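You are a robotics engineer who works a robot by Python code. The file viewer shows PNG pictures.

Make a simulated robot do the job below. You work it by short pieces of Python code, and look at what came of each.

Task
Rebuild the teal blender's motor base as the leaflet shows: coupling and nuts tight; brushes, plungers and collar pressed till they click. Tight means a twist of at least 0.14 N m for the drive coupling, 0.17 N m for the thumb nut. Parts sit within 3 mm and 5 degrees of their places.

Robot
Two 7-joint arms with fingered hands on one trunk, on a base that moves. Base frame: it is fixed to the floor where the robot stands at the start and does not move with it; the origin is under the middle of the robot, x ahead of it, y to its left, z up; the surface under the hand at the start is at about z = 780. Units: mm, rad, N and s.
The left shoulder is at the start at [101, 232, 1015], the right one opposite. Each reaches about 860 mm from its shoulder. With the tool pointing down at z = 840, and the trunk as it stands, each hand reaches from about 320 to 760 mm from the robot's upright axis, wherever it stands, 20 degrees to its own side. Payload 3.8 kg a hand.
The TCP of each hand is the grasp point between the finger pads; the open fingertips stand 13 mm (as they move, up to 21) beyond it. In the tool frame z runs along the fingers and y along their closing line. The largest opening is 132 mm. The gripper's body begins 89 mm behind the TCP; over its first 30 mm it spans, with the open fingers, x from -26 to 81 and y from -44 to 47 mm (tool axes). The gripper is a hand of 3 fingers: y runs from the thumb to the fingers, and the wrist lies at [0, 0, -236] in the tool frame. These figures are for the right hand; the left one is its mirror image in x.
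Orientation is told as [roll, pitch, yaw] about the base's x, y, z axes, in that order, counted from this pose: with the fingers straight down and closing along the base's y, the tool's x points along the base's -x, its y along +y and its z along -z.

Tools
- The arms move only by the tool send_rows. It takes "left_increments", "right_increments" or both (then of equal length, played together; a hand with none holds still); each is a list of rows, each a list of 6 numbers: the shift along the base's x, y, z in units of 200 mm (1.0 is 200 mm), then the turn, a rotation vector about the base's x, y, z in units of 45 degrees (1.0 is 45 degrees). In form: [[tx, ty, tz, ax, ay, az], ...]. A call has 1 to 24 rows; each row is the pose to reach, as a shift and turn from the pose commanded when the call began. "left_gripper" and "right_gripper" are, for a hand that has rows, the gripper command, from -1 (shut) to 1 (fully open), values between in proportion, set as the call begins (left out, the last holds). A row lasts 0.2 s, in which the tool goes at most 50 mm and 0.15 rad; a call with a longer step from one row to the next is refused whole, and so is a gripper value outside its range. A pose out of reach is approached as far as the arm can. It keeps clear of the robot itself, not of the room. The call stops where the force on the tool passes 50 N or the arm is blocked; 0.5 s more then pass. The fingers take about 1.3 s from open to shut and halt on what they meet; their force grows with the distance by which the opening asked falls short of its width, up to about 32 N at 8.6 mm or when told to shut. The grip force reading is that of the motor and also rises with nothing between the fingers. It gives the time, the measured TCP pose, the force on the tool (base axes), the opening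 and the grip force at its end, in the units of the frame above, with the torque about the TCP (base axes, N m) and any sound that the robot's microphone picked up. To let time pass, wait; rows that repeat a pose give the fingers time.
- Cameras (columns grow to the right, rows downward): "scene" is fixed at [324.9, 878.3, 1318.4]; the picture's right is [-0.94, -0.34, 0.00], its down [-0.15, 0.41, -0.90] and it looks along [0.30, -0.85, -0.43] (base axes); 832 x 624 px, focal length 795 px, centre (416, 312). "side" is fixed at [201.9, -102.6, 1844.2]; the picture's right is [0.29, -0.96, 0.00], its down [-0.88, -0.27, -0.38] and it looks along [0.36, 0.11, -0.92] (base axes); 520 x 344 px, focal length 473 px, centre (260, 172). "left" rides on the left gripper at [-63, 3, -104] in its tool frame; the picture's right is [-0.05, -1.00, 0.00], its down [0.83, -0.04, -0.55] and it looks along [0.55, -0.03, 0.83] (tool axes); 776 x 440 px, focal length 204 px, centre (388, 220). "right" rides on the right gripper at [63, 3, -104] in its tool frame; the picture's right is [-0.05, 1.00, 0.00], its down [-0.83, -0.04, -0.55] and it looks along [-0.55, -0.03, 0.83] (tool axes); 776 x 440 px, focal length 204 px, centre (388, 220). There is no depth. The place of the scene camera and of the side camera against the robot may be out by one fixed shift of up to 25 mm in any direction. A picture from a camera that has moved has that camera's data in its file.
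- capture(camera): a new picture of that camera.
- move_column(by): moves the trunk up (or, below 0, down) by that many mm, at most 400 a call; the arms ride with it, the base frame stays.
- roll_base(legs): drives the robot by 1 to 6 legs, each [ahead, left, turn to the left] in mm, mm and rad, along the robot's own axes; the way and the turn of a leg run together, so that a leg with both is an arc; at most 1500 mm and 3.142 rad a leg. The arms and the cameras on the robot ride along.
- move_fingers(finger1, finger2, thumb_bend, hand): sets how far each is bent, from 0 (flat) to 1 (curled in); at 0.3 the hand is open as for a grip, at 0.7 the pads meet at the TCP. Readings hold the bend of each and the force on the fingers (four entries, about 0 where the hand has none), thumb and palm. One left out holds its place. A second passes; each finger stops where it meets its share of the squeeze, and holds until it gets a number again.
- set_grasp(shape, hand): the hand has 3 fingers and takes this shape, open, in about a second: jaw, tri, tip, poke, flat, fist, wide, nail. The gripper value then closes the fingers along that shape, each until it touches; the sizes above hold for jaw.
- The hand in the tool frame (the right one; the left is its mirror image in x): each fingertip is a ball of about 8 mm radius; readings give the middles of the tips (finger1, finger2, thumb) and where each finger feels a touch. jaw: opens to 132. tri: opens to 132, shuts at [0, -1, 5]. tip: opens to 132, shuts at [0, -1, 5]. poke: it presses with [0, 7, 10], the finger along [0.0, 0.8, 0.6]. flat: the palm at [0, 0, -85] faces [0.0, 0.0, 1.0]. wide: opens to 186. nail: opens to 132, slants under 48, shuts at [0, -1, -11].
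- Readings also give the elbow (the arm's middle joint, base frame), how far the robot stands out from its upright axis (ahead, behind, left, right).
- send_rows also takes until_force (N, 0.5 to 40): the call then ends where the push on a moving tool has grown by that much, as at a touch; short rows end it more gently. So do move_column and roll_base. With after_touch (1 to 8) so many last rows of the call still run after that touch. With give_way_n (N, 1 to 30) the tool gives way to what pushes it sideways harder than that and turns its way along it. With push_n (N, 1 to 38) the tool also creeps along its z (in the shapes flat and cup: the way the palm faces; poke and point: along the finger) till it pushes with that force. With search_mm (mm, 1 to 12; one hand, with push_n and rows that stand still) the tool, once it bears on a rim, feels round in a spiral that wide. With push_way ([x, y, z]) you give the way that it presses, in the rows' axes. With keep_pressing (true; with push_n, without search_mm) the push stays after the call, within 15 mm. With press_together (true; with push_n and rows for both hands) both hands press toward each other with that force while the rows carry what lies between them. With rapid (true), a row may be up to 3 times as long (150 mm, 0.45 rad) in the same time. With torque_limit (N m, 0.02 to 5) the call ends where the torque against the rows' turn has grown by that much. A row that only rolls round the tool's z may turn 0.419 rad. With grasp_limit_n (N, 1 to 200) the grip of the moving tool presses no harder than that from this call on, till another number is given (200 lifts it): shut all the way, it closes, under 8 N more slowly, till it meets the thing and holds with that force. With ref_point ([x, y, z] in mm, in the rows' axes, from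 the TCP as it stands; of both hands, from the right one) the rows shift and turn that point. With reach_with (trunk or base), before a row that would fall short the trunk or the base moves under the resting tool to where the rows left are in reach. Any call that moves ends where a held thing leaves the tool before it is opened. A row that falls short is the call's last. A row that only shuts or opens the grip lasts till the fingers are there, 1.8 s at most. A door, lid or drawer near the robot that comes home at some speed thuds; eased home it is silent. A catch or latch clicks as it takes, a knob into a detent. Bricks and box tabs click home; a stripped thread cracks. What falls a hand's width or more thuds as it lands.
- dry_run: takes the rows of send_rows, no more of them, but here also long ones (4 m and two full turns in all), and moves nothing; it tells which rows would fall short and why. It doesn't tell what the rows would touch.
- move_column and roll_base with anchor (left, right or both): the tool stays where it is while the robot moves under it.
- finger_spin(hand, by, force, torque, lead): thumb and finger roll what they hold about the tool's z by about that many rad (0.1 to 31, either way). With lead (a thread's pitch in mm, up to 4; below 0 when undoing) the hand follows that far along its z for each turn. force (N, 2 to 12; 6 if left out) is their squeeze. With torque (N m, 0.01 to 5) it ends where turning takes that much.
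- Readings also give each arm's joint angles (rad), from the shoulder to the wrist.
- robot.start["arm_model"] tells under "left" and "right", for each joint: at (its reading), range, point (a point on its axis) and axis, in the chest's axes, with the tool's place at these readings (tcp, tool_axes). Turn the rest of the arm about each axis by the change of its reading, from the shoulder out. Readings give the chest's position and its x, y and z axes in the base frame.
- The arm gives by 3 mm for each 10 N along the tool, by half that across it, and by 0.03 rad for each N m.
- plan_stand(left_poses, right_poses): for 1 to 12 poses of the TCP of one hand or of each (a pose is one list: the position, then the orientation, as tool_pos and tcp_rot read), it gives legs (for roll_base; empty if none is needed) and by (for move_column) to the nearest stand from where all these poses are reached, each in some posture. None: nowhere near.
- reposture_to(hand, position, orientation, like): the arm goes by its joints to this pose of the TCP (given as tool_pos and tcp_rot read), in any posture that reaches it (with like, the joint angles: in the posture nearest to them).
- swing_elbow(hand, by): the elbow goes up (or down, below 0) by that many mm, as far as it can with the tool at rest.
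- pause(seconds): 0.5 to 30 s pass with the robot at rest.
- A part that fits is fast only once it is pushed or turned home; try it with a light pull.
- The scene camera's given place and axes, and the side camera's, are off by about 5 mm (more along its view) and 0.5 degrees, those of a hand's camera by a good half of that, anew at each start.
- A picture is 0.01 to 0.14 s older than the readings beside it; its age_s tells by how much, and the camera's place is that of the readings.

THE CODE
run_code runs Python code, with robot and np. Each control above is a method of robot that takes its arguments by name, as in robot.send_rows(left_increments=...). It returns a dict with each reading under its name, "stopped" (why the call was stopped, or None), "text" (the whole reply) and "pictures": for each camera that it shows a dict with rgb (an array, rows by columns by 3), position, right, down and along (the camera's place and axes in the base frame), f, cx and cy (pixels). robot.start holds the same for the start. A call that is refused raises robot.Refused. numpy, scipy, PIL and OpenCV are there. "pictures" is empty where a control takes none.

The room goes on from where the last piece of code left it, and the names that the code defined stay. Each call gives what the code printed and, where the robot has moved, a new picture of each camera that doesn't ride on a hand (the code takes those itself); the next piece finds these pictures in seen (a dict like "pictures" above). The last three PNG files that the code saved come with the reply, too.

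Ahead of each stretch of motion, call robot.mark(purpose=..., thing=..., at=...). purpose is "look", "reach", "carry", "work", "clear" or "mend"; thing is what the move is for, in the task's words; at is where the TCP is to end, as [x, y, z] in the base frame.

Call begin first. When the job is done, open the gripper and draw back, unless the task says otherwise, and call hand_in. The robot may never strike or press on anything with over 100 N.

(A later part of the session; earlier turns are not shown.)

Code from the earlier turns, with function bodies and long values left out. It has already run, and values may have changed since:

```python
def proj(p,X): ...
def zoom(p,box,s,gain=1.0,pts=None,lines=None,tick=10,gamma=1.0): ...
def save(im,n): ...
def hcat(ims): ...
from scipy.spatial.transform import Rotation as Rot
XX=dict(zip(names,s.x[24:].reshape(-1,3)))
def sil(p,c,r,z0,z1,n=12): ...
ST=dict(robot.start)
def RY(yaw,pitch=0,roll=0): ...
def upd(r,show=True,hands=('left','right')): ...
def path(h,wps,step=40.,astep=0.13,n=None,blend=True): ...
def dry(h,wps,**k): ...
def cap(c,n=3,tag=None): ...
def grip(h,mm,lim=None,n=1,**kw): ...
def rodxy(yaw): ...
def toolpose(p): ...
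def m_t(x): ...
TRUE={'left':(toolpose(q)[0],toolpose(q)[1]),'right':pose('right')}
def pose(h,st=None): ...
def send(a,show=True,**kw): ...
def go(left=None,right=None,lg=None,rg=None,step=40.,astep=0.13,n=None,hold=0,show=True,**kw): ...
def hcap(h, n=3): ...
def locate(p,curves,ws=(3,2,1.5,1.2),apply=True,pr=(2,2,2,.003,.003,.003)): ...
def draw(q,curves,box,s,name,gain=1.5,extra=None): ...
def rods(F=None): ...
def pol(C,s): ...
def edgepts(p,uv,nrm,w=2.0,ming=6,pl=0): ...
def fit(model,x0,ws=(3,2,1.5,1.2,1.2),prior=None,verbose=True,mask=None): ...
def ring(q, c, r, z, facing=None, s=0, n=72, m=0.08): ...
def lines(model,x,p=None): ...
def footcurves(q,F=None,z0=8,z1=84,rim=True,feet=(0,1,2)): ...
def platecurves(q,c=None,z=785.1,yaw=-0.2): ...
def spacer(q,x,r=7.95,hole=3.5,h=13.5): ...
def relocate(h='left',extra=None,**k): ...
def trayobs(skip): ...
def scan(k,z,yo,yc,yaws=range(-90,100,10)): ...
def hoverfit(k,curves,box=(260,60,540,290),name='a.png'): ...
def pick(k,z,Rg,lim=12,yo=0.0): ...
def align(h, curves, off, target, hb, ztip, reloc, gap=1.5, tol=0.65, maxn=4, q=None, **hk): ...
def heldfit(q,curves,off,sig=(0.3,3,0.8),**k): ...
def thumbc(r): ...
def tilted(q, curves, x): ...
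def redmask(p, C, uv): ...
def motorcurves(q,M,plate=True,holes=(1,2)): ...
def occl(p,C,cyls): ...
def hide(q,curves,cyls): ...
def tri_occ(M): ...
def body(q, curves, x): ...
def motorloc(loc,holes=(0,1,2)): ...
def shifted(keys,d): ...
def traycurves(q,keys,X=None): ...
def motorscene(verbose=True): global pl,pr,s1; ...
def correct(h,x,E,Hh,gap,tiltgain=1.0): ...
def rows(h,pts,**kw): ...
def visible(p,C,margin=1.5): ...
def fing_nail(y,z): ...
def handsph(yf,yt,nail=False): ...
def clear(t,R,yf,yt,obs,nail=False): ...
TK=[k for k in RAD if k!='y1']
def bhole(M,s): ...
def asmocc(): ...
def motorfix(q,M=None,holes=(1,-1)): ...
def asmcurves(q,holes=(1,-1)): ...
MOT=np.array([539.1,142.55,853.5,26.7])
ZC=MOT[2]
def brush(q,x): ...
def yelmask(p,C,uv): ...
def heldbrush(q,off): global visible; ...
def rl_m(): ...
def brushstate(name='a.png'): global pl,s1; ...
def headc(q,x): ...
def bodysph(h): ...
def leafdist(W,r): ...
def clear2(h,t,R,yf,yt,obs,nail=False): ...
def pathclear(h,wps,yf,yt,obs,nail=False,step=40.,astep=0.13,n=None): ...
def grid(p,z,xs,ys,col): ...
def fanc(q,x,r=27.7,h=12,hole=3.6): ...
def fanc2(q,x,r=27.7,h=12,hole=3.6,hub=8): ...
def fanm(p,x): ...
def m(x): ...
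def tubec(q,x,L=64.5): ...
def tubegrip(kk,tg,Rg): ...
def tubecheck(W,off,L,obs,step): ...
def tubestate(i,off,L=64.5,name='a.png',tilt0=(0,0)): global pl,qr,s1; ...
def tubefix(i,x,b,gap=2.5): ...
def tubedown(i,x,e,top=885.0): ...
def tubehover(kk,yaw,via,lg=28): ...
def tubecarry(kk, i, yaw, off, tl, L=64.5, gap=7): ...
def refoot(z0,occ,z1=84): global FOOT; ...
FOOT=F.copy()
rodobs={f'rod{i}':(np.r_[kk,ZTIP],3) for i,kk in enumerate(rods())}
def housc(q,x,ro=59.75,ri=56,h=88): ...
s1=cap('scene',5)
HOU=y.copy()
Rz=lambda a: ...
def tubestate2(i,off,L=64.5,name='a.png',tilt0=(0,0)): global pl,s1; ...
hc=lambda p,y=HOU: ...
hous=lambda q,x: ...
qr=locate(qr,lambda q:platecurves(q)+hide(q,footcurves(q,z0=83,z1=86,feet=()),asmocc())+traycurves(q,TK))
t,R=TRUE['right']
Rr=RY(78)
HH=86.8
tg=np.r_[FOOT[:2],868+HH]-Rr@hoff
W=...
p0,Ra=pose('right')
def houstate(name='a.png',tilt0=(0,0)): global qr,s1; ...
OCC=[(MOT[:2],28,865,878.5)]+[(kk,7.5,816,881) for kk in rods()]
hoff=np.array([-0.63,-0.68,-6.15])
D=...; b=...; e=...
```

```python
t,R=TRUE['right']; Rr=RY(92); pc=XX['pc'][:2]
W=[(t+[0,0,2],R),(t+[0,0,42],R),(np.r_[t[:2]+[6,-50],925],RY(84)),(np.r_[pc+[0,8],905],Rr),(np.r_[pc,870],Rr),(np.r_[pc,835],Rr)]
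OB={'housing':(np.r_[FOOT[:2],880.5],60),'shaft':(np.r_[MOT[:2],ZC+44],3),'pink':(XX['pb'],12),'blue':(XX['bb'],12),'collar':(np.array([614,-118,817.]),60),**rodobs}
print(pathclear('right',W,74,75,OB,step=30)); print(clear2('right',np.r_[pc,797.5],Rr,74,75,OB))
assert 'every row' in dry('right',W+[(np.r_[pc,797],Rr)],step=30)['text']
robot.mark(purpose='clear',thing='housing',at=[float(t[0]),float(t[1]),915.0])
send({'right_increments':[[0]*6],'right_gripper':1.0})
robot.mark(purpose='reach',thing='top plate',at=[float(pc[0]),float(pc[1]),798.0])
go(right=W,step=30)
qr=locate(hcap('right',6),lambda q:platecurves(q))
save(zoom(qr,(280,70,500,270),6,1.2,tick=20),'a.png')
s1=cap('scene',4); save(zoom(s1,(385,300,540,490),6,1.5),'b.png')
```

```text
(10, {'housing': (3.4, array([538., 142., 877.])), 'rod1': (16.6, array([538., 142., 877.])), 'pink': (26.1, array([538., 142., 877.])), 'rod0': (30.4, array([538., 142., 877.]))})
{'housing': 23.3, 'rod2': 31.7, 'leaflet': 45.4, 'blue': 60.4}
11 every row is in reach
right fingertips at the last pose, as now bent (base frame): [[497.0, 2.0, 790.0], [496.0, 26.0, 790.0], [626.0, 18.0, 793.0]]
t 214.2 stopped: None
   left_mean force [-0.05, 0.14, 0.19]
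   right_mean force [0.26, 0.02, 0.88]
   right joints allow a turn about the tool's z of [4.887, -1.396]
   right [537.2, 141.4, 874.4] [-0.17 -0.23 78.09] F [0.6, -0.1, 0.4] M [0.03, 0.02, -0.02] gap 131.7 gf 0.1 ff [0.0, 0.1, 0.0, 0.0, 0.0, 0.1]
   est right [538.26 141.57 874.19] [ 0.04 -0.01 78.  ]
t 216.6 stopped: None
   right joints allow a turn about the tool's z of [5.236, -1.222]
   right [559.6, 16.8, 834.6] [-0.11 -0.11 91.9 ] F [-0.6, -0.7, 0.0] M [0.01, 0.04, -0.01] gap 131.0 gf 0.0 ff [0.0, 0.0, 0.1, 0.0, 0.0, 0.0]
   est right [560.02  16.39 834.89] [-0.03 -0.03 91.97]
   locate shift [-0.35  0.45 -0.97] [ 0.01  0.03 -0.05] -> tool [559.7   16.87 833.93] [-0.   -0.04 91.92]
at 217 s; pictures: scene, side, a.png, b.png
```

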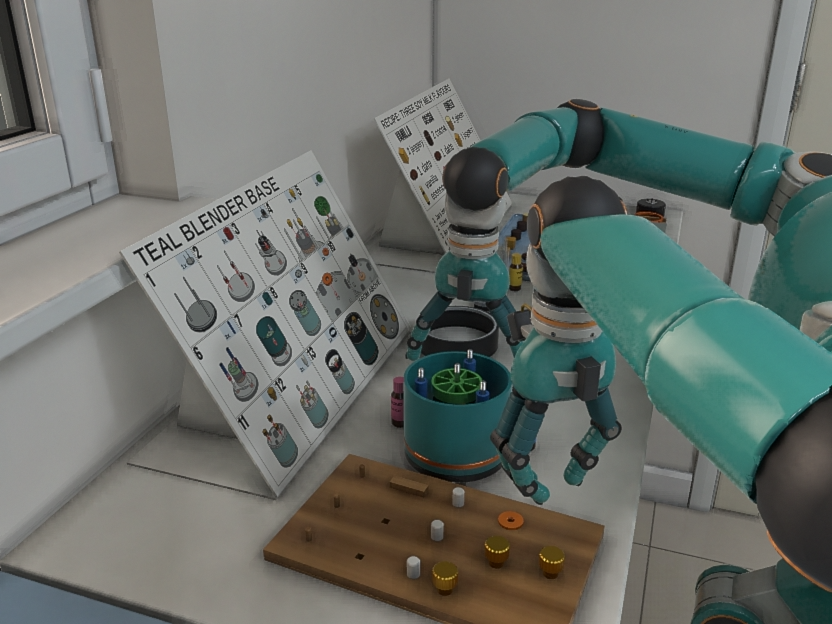

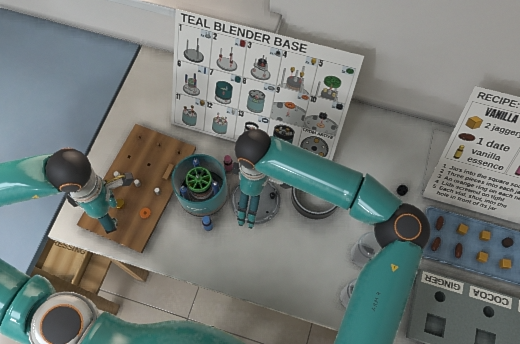

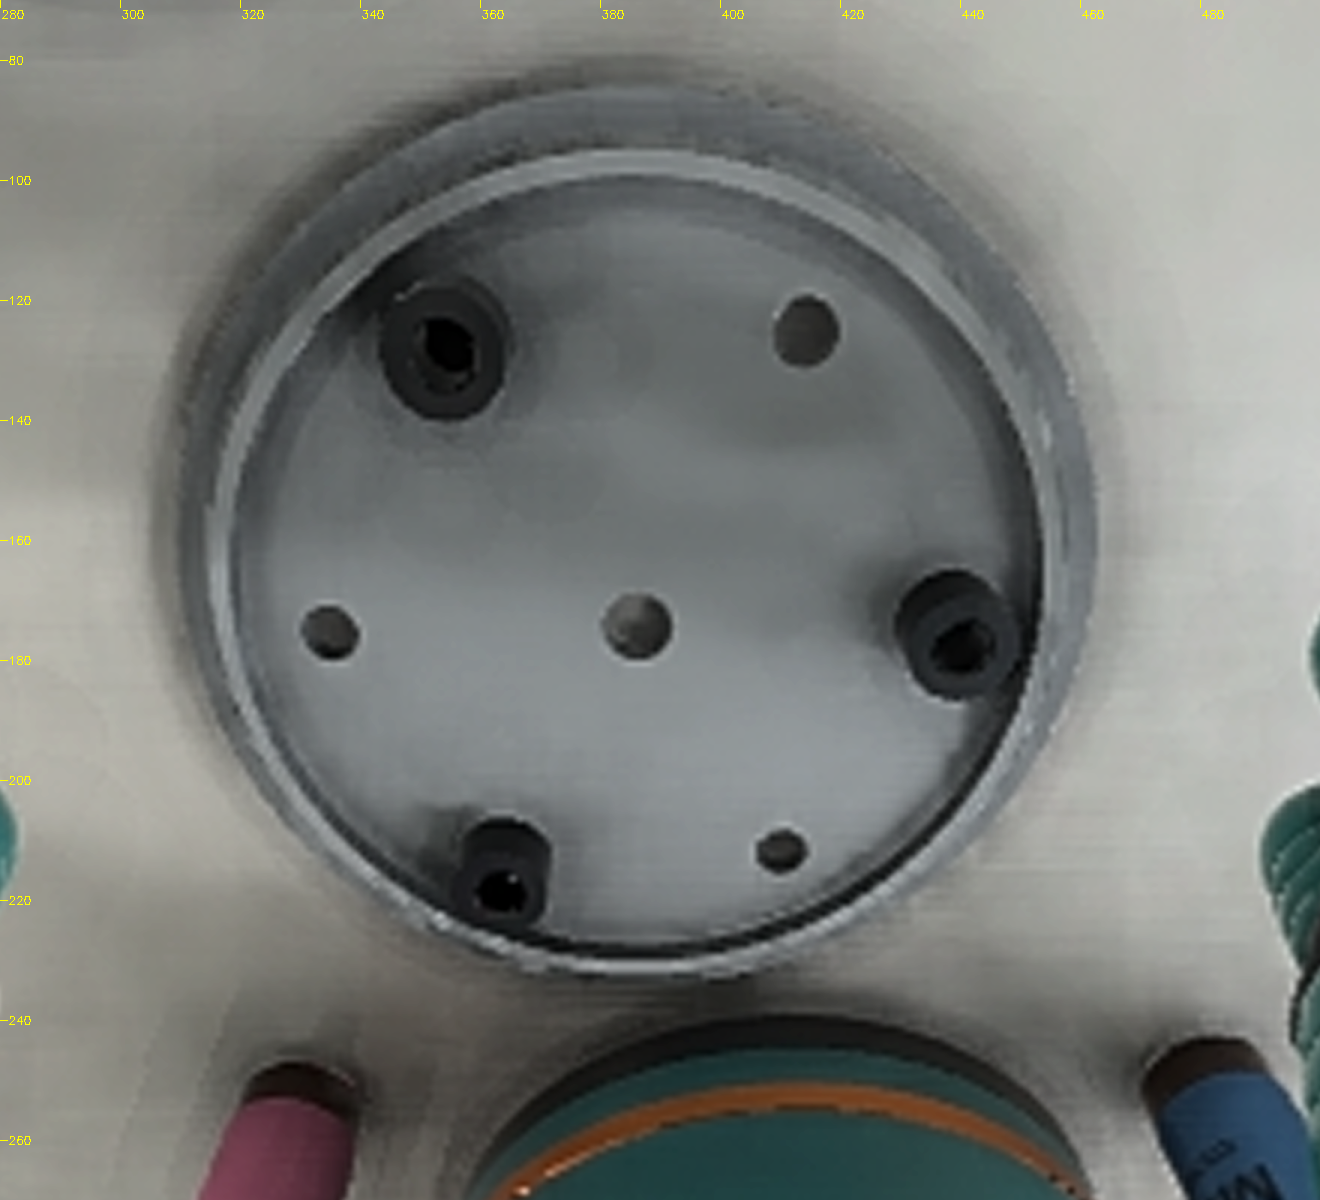

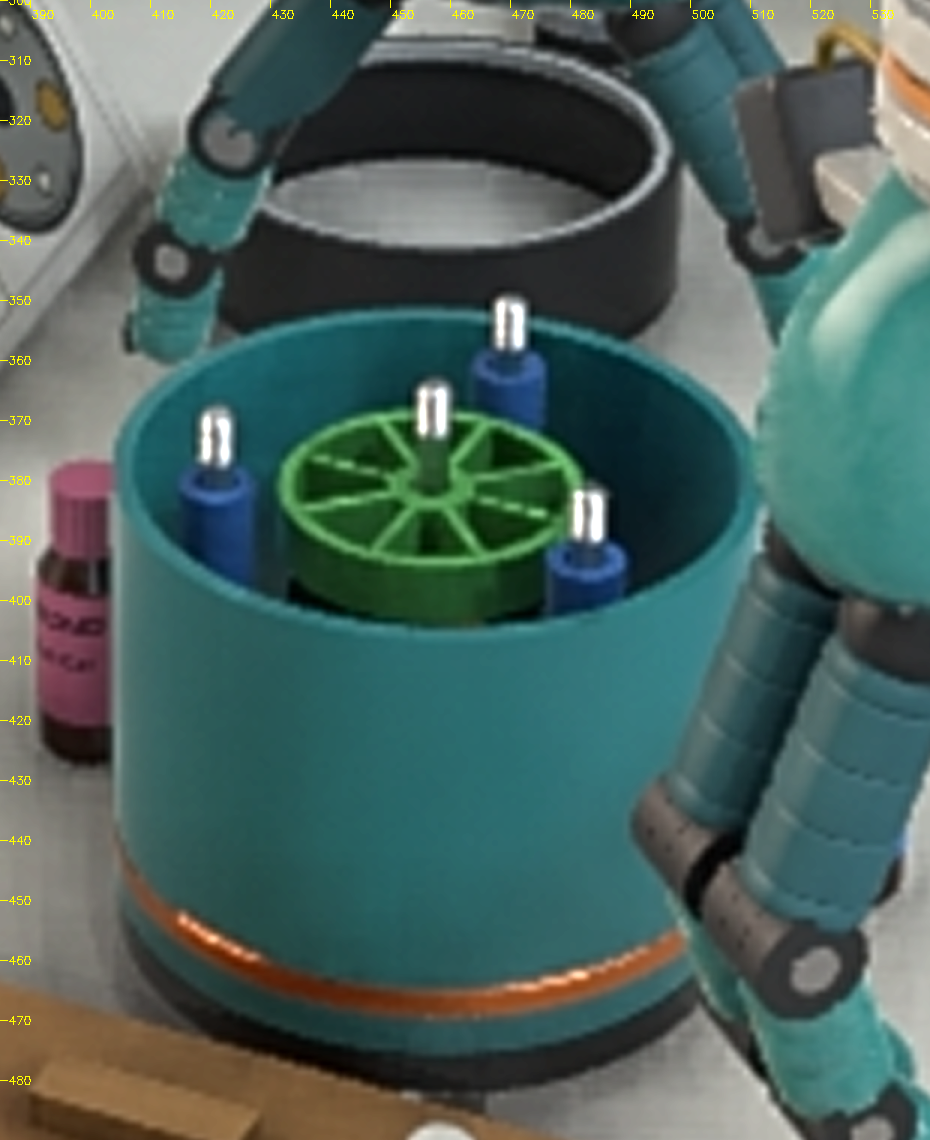

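```python
def plateloc(q,g):
    Ro,ro,ri,hr,Rs,rs,hs,rh,rc=g; o=[]
    o+=[ring(q,(0,0),Ro,0,False,0,90),ring(q,(0,0),ro,hr,None,-1,90),ring(q,(0,0),ri,hr,None,1,90),ring(q,(0,0),ri,0,False,-1,90)]
    for kk in rodxy(0): o.append(ring(q,kk,rh,0,None,1,20))
    o.append(ring(q,(0,0),rc,0,None,1,20))
    for kk in rodxy(60)*Rs/40.9: o+=[ring(q,kk,rs,hs,False,1,30),ring(q,kk,rs,0,True,1,30)]
    return o
g0=[60,54,51.3,4,41,7.5,9,3.6,4.3]
y=fit(lambda y:[(qr,C) for C in body(qr,lambda l:plateloc(l,y[3:]),np.r_[y[:2],785.1,0,0,y[2]])],np.r_[pc,-0.2,g0],ws=(2.5,2,1.5,1.2,1.2),prior=(1,1,1)+(3,)*9)
PG=y[3:].copy(); PL=np.r_[y[:2],785.1,0,0,y[2]]
draw(qr,body(qr,lambda l:plateloc(l,PG),PL),(300,75,480,245),7,'a.png',1.2)
print(ST['right_fingertips'])
```

```text
fit [560.31  16.31  -0.31  59.49  54.08  51.71   4.24  40.92   6.94   9.67   3.74   4.62] n 454 medres 0.13
[[11.3, 73.9, 6.3], [-12.7, 74.0, 6.3], [0.6, -74.3, 4.1]]
at 217 s; pictures: a.png
```

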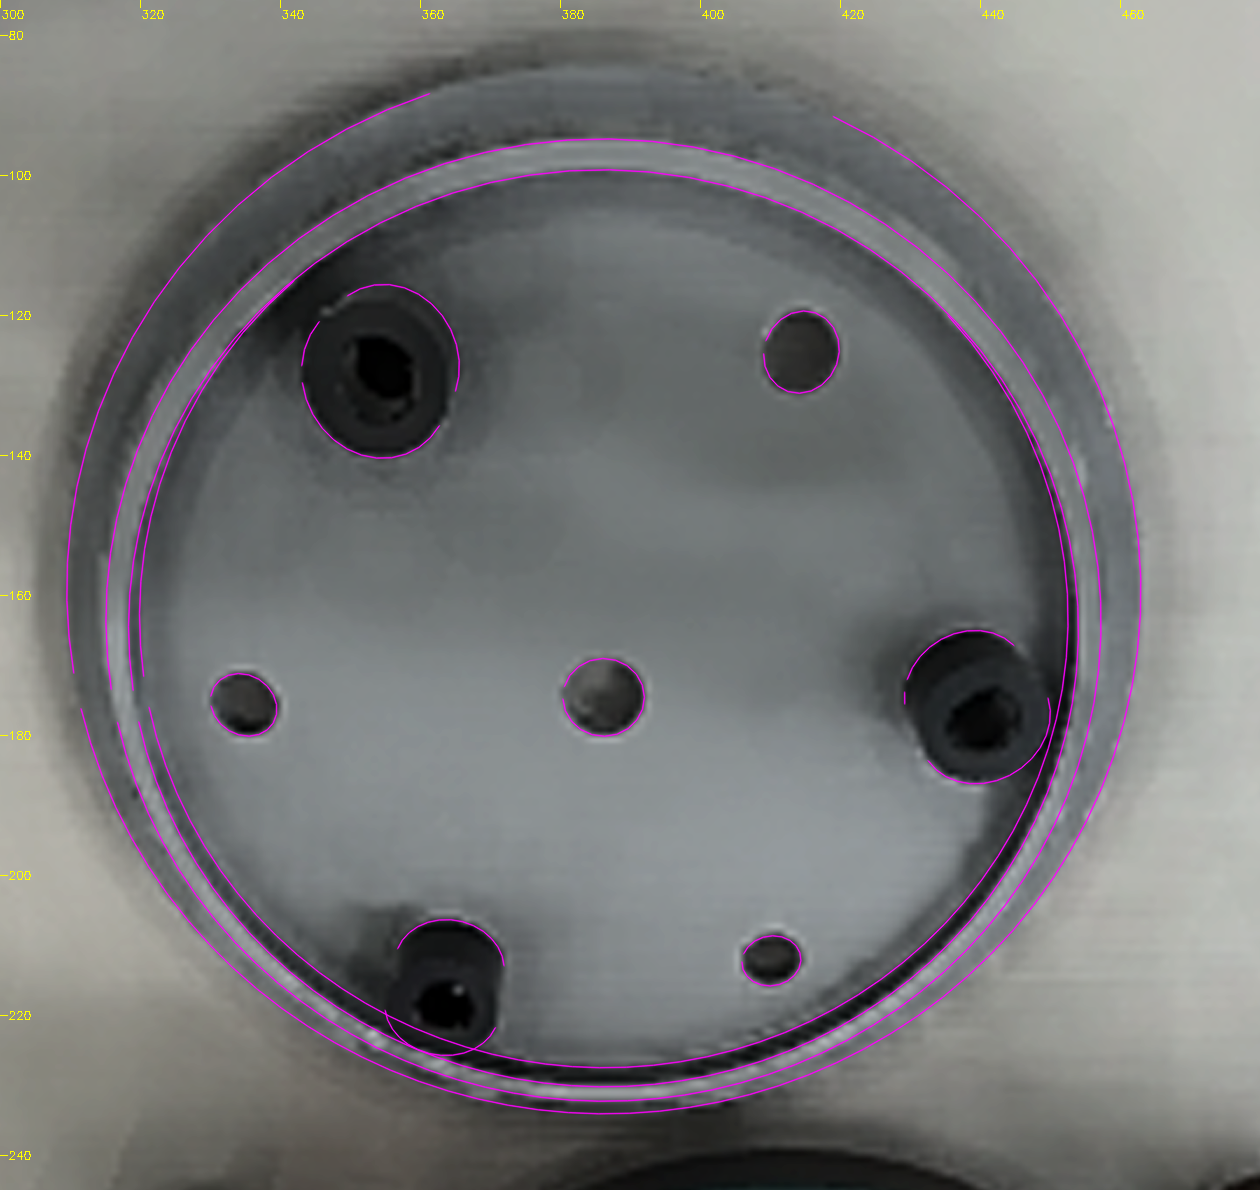

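```python
XX['pc'][:2]=PL[:2]
Rr=RY(92,0,0.8); tg=np.r_[PL[:2],803]-Rr@np.array([0,0.2,0])
go(right=[(tg+[0,0,12],Rr),(tg,Rr)],rg=111,step=12,hold=1)
qr=locate(hcap('right'),lambda q:body(q,lambda l:plateloc(l,PG),PL)); print(ST['right_fingertips'])
t,R=TRUE['right']; d=tg-t
r=rows('right',[[d[0],d[1],-z] for z in (2,4,5.5,7,8.5)],until_force=3)
qr=locate(hcap('right'),lambda q:body(q,lambda l:plateloc(l,PG),PL)); t,R=TRUE['right']
for f in ST['right_fingertips']: p=t+R@np.array(f); print(np.linalg.norm(p[:2]-PL[:2]),p[2]-785.1)
draw(qr,body(qr,lambda l:plateloc(l,PG),PL),(260,70,520,290),5,'a.png',1.2)
```

```text
t 218.3 stopped: None
   right joints allow a turn about the tool's z of [5.411, -1.222]
   right [561.0, 14.7, 802.5] [ 0.52  0.   91.96] F [0.3, -0.4, -0.2] M [0.01, -0.02, -0.02] gap 109.7 gf 0.0 ff [0.0, 0.0, 0.0, 0.0, 0.0, 0.0]
   est right [560.54  16.23 802.97] [ 0.78  0.   92.  ]
   locate shift [-0.56 -0.69 -0.28] [-0.09 -0.22 -0.17] -> tool [560.57  15.37 802.59] [ 0.57  0.1  91.83]
[[11.8, 62.8, 4.8], [-11.5, 63.0, 5.0], [-0.5, -64.9, 4.5]]
t 219.6 stopped: None
   right_touch [[10.3, 59.2, 11.3], None, [-0.1, -58.7, 10.4]]
   right joints allow a turn about the tool's z of [5.411, -1.222]
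   right [560.2, 16.1, 795.6] [ 0.4   0.   91.96] F [0.2, -0.9, 0.8] M [0.01, -0.02, -0.01] gap 110.4 gf 0.1 ff [0.3, 0.1, 0.0, 0.0, 0.8, 0.1]
   est right [560.51  16.32 794.11] [ 0.57  0.1  91.83]
   locate shift [-0.18  0.39  0.89] [ 0.07 -0.15  0.  ] -> tool [560.62  16.84 795.07] [ 0.42  0.03 91.83]
63.56560445088452 5.713282704367657
64.4897795434089 5.326193371136355
65.21796376796031 4.902899045663844
at 220 s; pictures: scene, side, a.png
```

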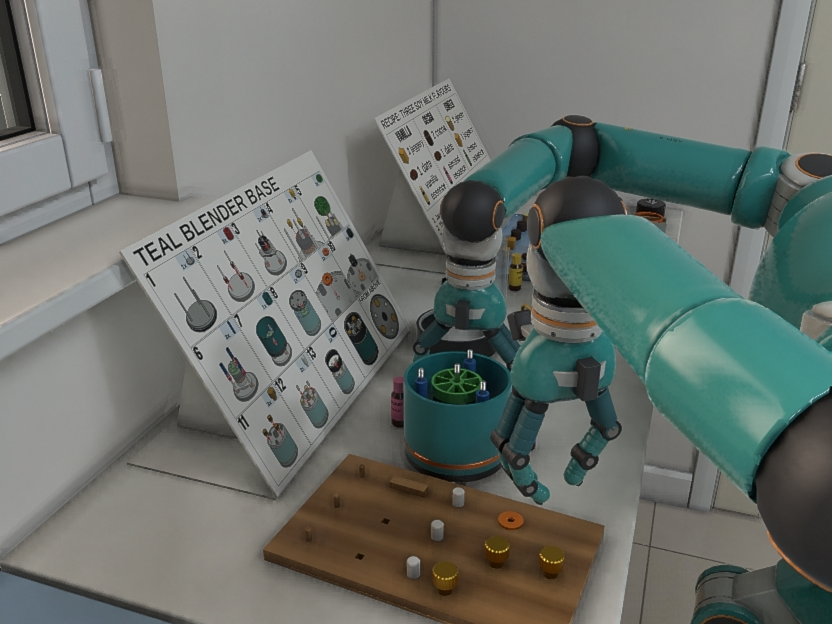

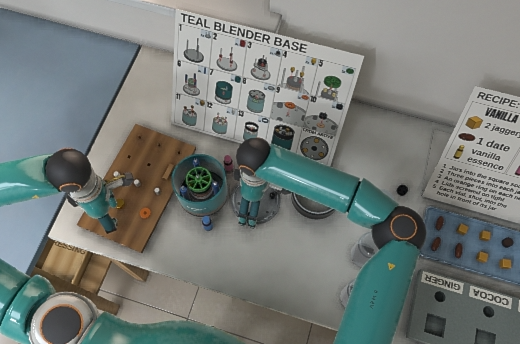

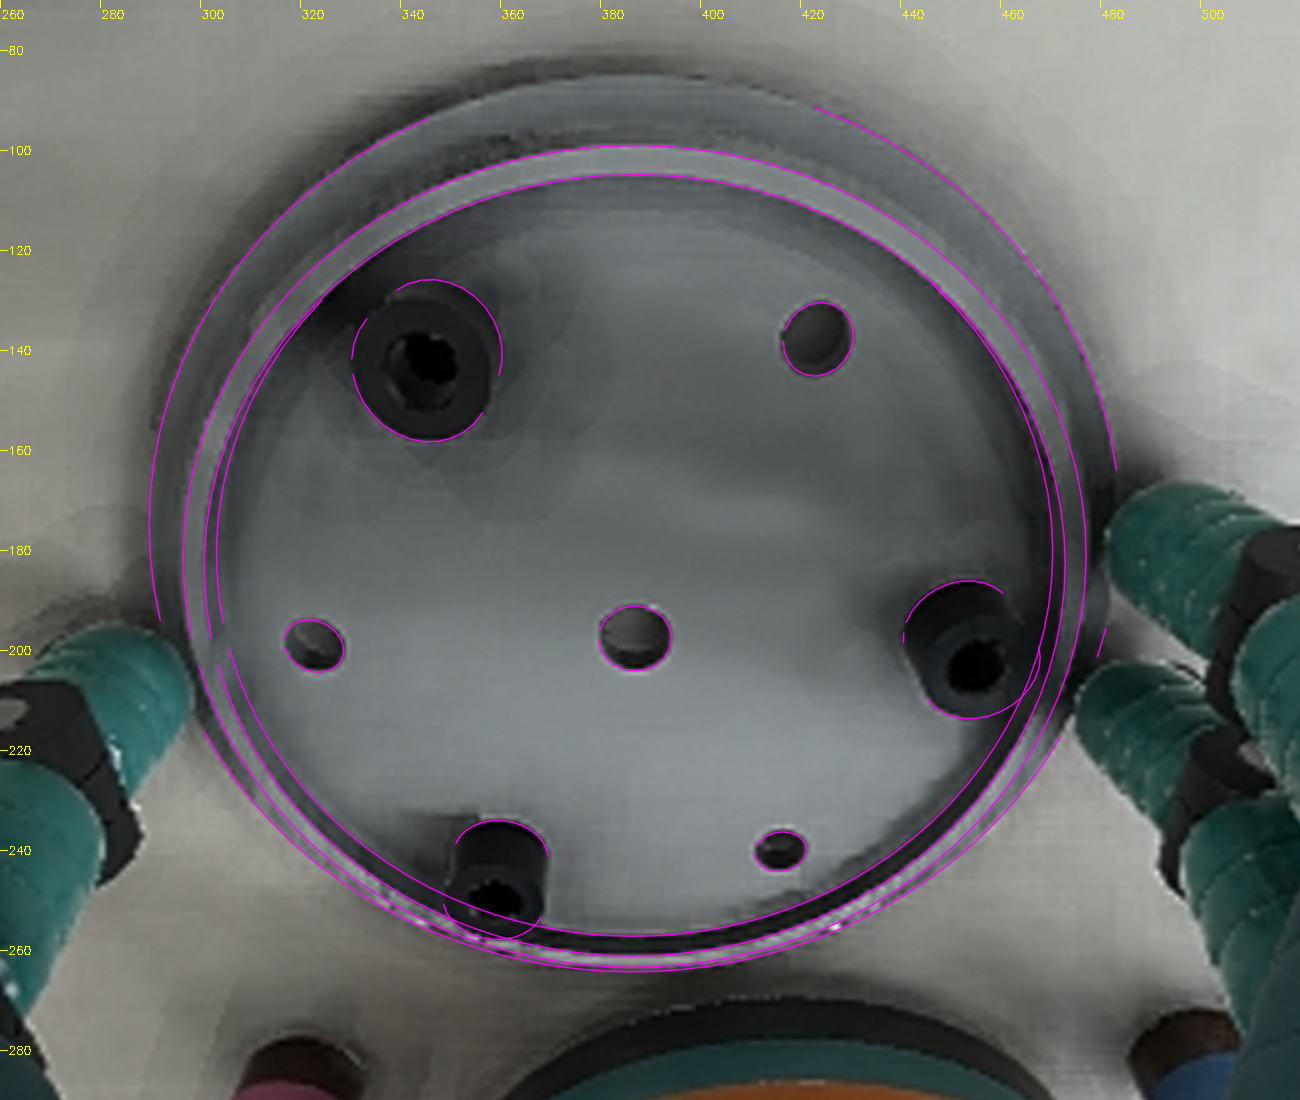

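```python
r=rows('right',[[0,-0.3,2.6]])
r=grip('right',92,8,n=3)
def platestate(name='a.png',x0=None,fixed=None):
    global qr
    qr=hcap('right',5); t,R=toolpose(qr)
    x=fit(lambda x:[(qr,C) for C in body(qr,lambda l:plateloc(l,PG),x)],x0,ws=(2.5,2,1.5,1.2,1.2),prior=(3,3,3,.04,.04,3),verbose=False)
    o=R.T@(x[:3]-t); Rp=Rot.from_rotvec([x[3],x[4],0]).as_matrix()
    print('plate',x[:3],'tilt',np.degrees(x[3:5]),'yaw',x[5],'in tool',o)
    for f in ST['right_fingertips']: p=Rp.T@(t+R@np.array(f)-x[:3]); print('   ball r %.1f h %.1f'%(np.linalg.norm(p[:2]),p[2]),end='')
    print()
    if name: draw(qr,body(qr,lambda l:plateloc(l,PG),x),(260,70,520,290),5,name,1.2)
    return x,o
x,o=platestate(x0=PL)
```

```text
t 220.1 stopped: None
   right joints allow a turn about the tool's z of [5.411, -1.222]
   right [560.8, 14.6, 797.4] [ 0.52  0.   91.96] F [-0.1, 0.2, 0.4] M [-0.01, -0.01, 0.01] gap 110.6 gf 0.0 ff [0.0, 0.1, 0.0, 0.0, 0.0, 0.0]
   est right [560.62  16.53 797.67] [ 0.42  0.03 91.83]
t 221.4 stopped: None
   left_mean force [-0.15, 0.21, 0.04]
   right_mean force [-0.5, 0.05, 0.84]
   right_touch [[11.1, 53.7, 9.5], [-10.3, 52.4, 8.5], [1.1, -53.7, 8.9]]
   right joints allow a turn about the tool's z of [5.411, -1.222]
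   right [560.2, 15.7, 799.6] [ 0.4   0.   91.96] F [-1.2, 0.5, 1.8] M [-0.01, -0.02, 0.01] gap 101.1 gf 5.2 ff [1.9, 2.1, 0.0, 0.1, 3.5, 0.1]
   tips [[12.6, 57.9, 6.3], [-12.6, 57.9, 5.1], [-0.1, -60.4, 4.8]] [0.4, 0.4, 0.39]
plate [560.4   16.82 784.98] tilt [ 0.08 -0.04] yaw -0.3069818211465556 in tool [-0.3   0.12 12.71]
   ball r 59.2 h 6.9   ball r 58.9 h 8.1   ball r 60.6 h 7.3
at 221 s; pictures: scene, side, a.png
```

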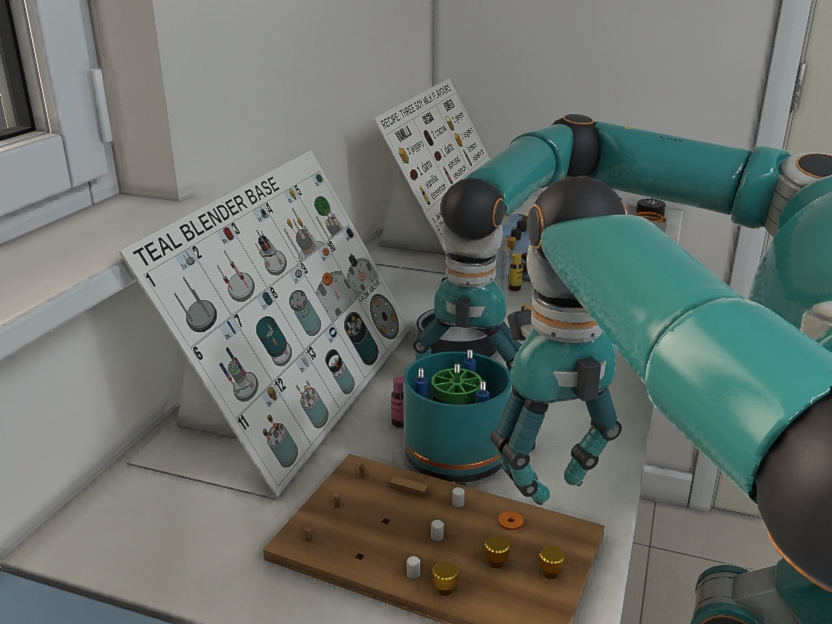

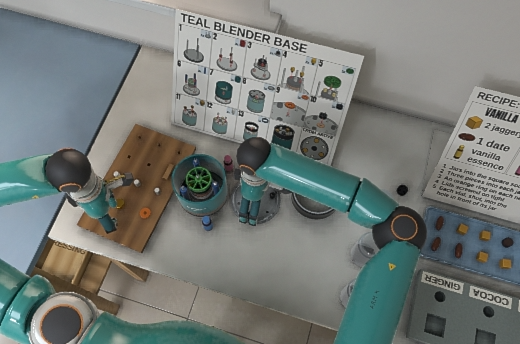

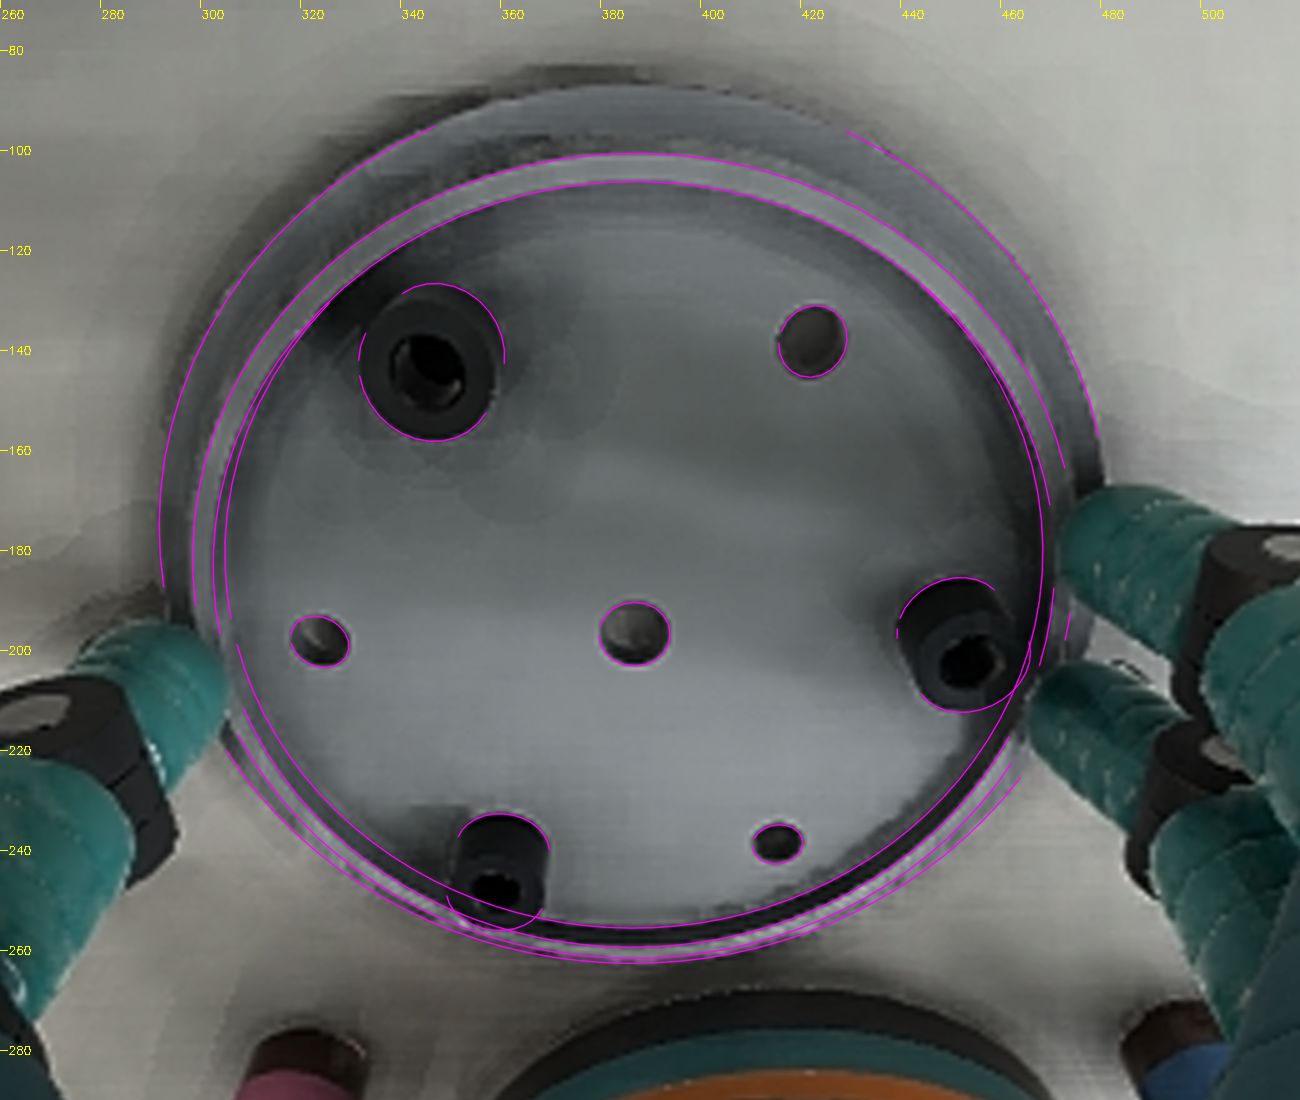

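```python
robot.mark(purpose='carry',thing='top plate',at=[538.7,142.3,898.0])
r=rows('right',[[0,0,1],[0,0,2.5],[0,0,4.5],[0,0,7],[0,0,7],[0,0,7]])
print(ST['right_fingertips'])
t,R=TRUE['right']; x,o=platestate(x0=np.r_[t+R@o,0,0,x[5]]); q1=qr
```

```text
t 223.4 stopped: stopped in row 6 (right hand): the held thing left the tool; the commanded pose is now the measured one
   left_mean force [0.5, -0.3, -0.25]
   right_mean force [0.01, 0.1, 0.37]
   right joints allow a turn about the tool's z of [5.411, -1.222]
   stopped in row 6 (right hand) the held thing left the tool; the commanded pose is now the measured one
   right [560.6, 16.0, 804.5] [ 0.52  0.   91.96] F [0.3, 0.2, 0.3] M [0.02, 0.01, -0.02] gap 86.8 gf 0.2 ff [0.0, 0.0, 0.0, 0.0, 0.1, 0.1]
   est right [560.6  16.  804.5] [ 0.42  0.03 91.83]
[[12.1, 53.9, 4.8], [-11.3, 53.6, 5.4], [0.4, -54.0, 4.5]]
plate [559.37  15.71 789.13] tilt [4.84 0.35] yaw 0.312478809410704 in tool [ 0.26  1.13 15.39]
   ball r 53.9 h 11.8   ball r 53.8 h 9.3   ball r 55.2 h 10.5
at 223 s; pictures: scene, side, a.png
```

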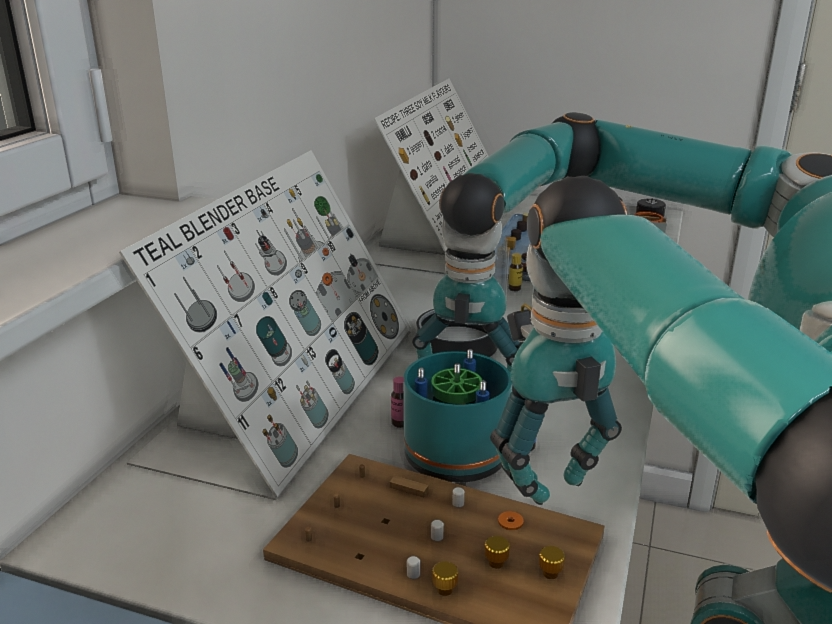

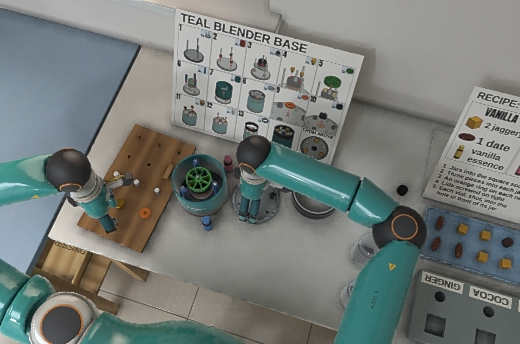

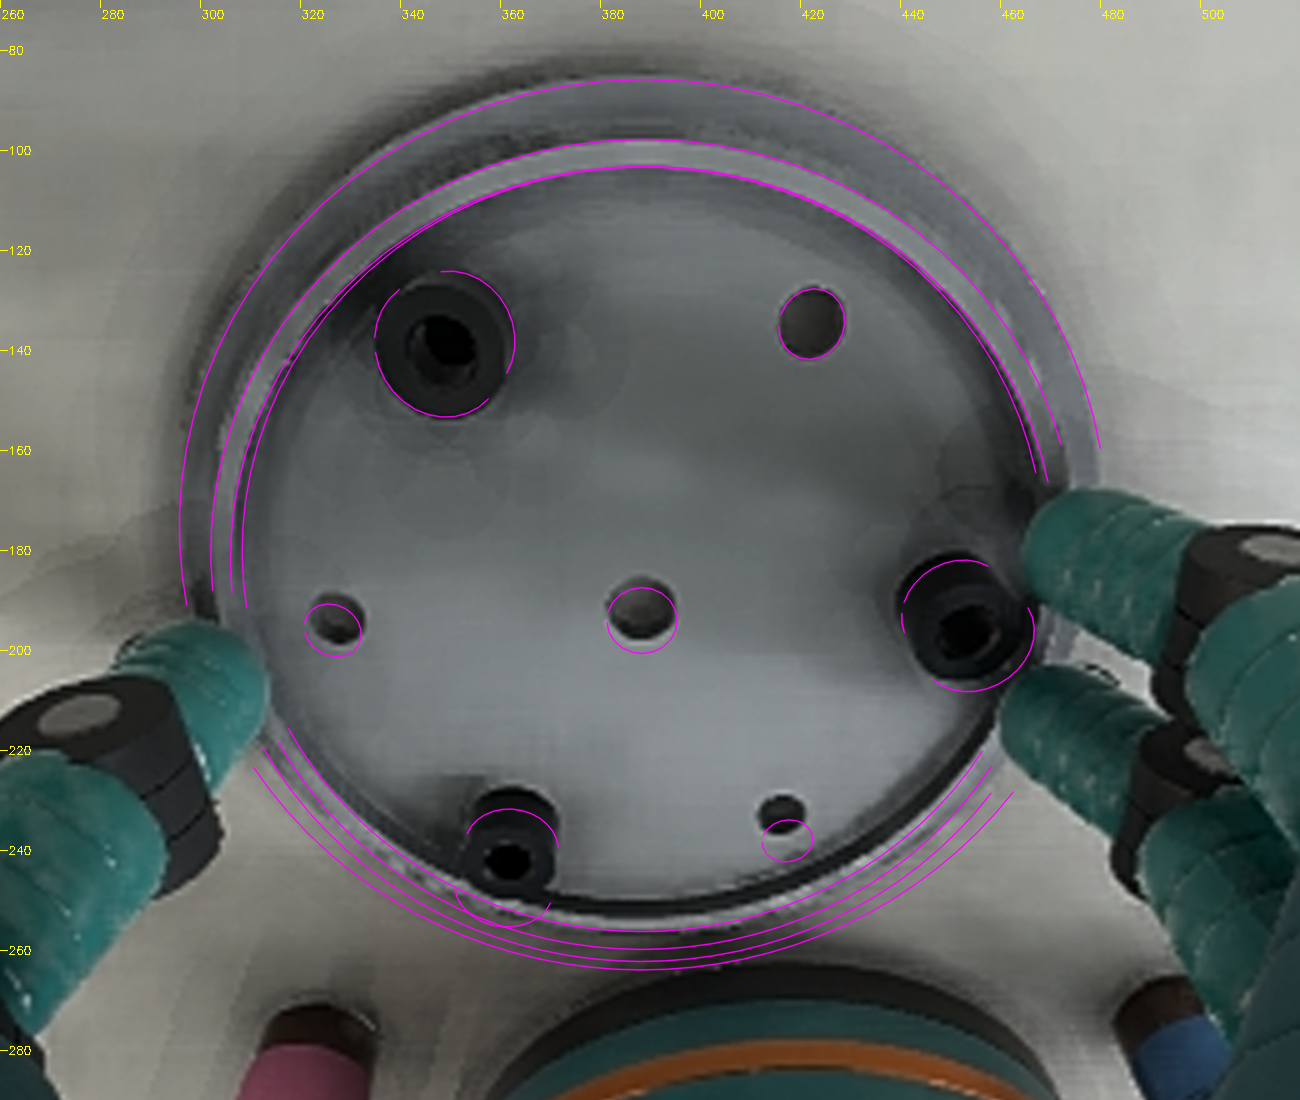

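```python
qr=hcap('right',5)
qr=locate(qr,lambda q:body(q,lambda l:plateloc(l,PG),PL),ws=(5,3,2,1.5,1.2))
ext=lambda q:[ring(q,FOOT[:2],59.7,FOOT[2]-14.7,True,1),ring(q,FOOT[:2],59.85,793.4,True,-1)]
x=fit(lambda x:[(qr,C) for C in body(qr,lambda l:plateloc(l,PG),np.r_[x[:2],785.1,0,0,x[2]])],np.r_[PL[:2],PL[5]]); PL[5]=x[2]
draw(qr,body(qr,lambda l:plateloc(l,PG),PL)+ext(qr),(260,70,520,310),5,'a.png',1.2)
az=np.radians(PL[5]+180); SK=PL[:2]+40.9*np.array([np.cos(az),np.sin(az)]); Rr=RY(PL[5]+90)
tg=np.r_[SK,782.5]-Rr@np.array([0,-3.8,0]); print(SK,tg)
OB['sock1']=(np.r_[PL[:2]+rodxy(PL[5]+60)[0],795],7); OB['sock2']=(np.r_[PL[:2]+rodxy(PL[5]+60)[2],795],7)
print(clear2('right',tg,Rr,18,19,OB,True)); dry('right',[(tg+[0,0,25],Rr),(tg,Rr)])
```

```text
locate shift [ 0.54  0.93 -1.19] [-0.06  0.05 -0.44] -> tool [561.52  16.81 803.24] [ 0.47  0.09 91.4 ]
fit [560.31  16.31  -0.31] n 409 medres 0.14
[519.41  16.53] [515.61  16.55 782.5 ]
{'housing': 14.3, 'sock1': 28.1, 'sock2': 28.1, 'rod2': 28.7}
2 every row is in reach
right fingertips at the last pose, as now bent (base frame): [[461.0, 3.0, 778.0], [461.0, 27.0, 778.0], [570.0, 16.0, 779.0]]
at 223 s; pictures: scene, side, a.png
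```

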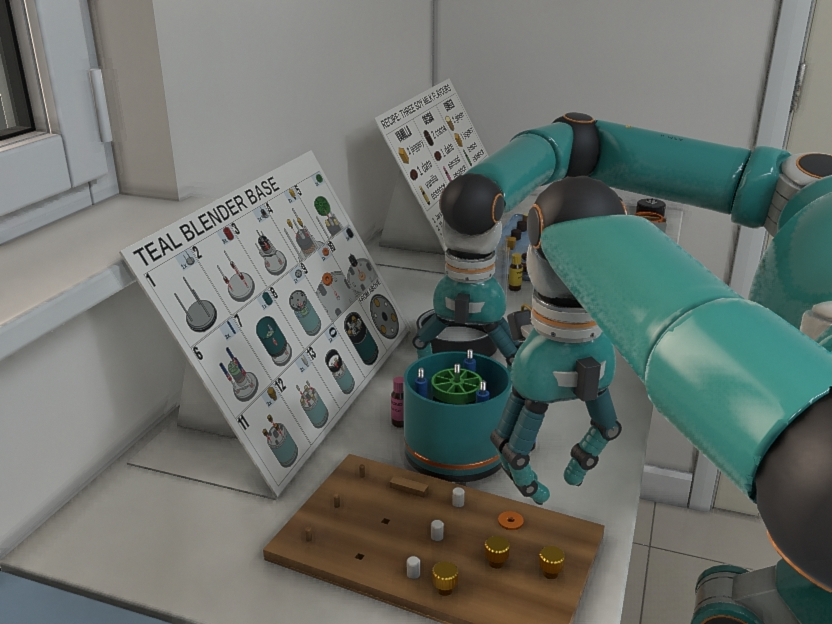

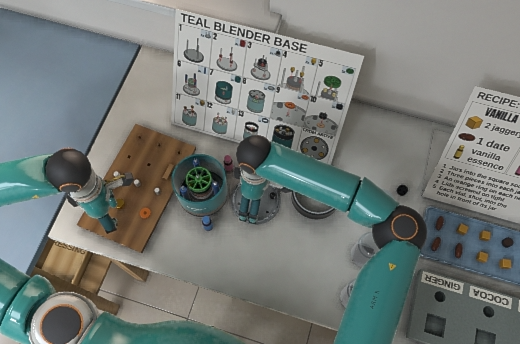

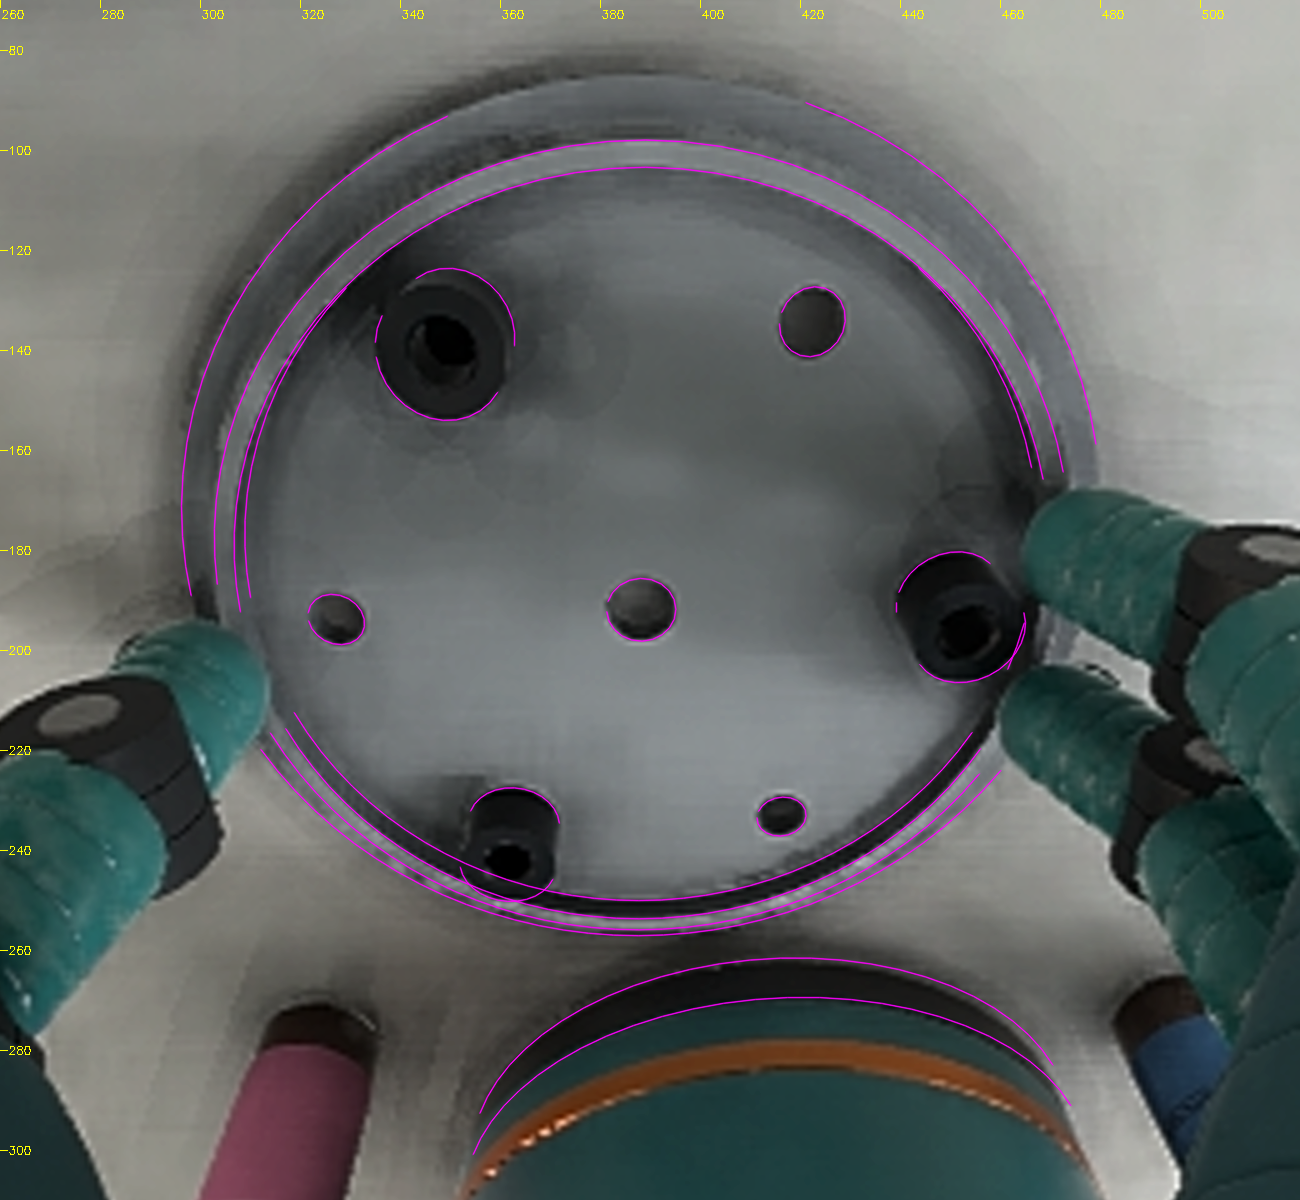

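```python
robot.mark(purpose='mend',thing='top plate',at=[float(v) for v in tg])
r=robot.set_grasp(shape='nail',hand='right'); upd(r,True,['right'])
t,R=TRUE['right']
go(right=[(t+[-8,0,12],R),(tg+[12,0,34],Rr),(tg+[0,0,28],Rr),(tg+[0,0,17],Rr)],rg=21,step=12,hold=1,grasp_limit_n=200)
qr=locate(hcap('right'),lambda q:body(q,lambda l:plateloc(l,PG),PL),ws=(4,3,2,1.5,1.2)); t,R=TRUE['right']; print(ST['right_fingertips'])
def balls():
    t,R=TRUE['right']
    for f in ST['right_fingertips']: p=t+R@np.array(f); print('ball R %.1f h %.1f to socket %.1f'%(np.linalg.norm(p[:2]-PL[:2]),p[2]-785.1,np.linalg.norm(p[:2]-SK)),p[:2]-SK)
balls()
draw(qr,body(qr,lambda l:plateloc(l,PG),PL),(220,70,480,290),5,'a.png',1.2)
```

```text
t 224.3 stopped: None
   right [560.6, 16.0, 804.5] [ 0.52  0.   91.96] F [0.1, -0.1, 0.0] M [0.01, 0.0, -0.01] gap 131.8 gf 0.1 ff [0.1, 0.0, 0.0, 0.1, 0.0, 0.0]
t 226.4 stopped: None
   right joints allow a turn about the tool's z of [4.538, -1.396]
   right [514.6, 16.2, 800.6] [-0.06 -0.34 90.47] F [0.4, 0.2, -0.2] M [-0.02, 0.02, -0.02] gap 26.6 gf 5.3 ff [0.0, 0.0, 0.0, 0.0, 0.0, 0.0]
   est right [515.53  16.52 799.59] [-0.   -0.03 89.76]
   locate shift [ 0.18  0.44 -0.48] [0.36 0.   0.16] -> tool [515.55  17.64 799.5 ] [-0.   -0.39 89.92]
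[[11.8, 18.7, -10.8], [-11.9, 19.5, -11.4], [0.4, -26.2, -12.5]]
ball R 64.4 h 25.1 to socket 25.1 [-22.63 -10.79]
ball R 65.6 h 25.9 to socket 26.7 [-23.34  12.94]
ball R 18.6 h 26.9 to socket 22.3 [22.32  0.65]
at 226 s; pictures: scene, side, a.png
```

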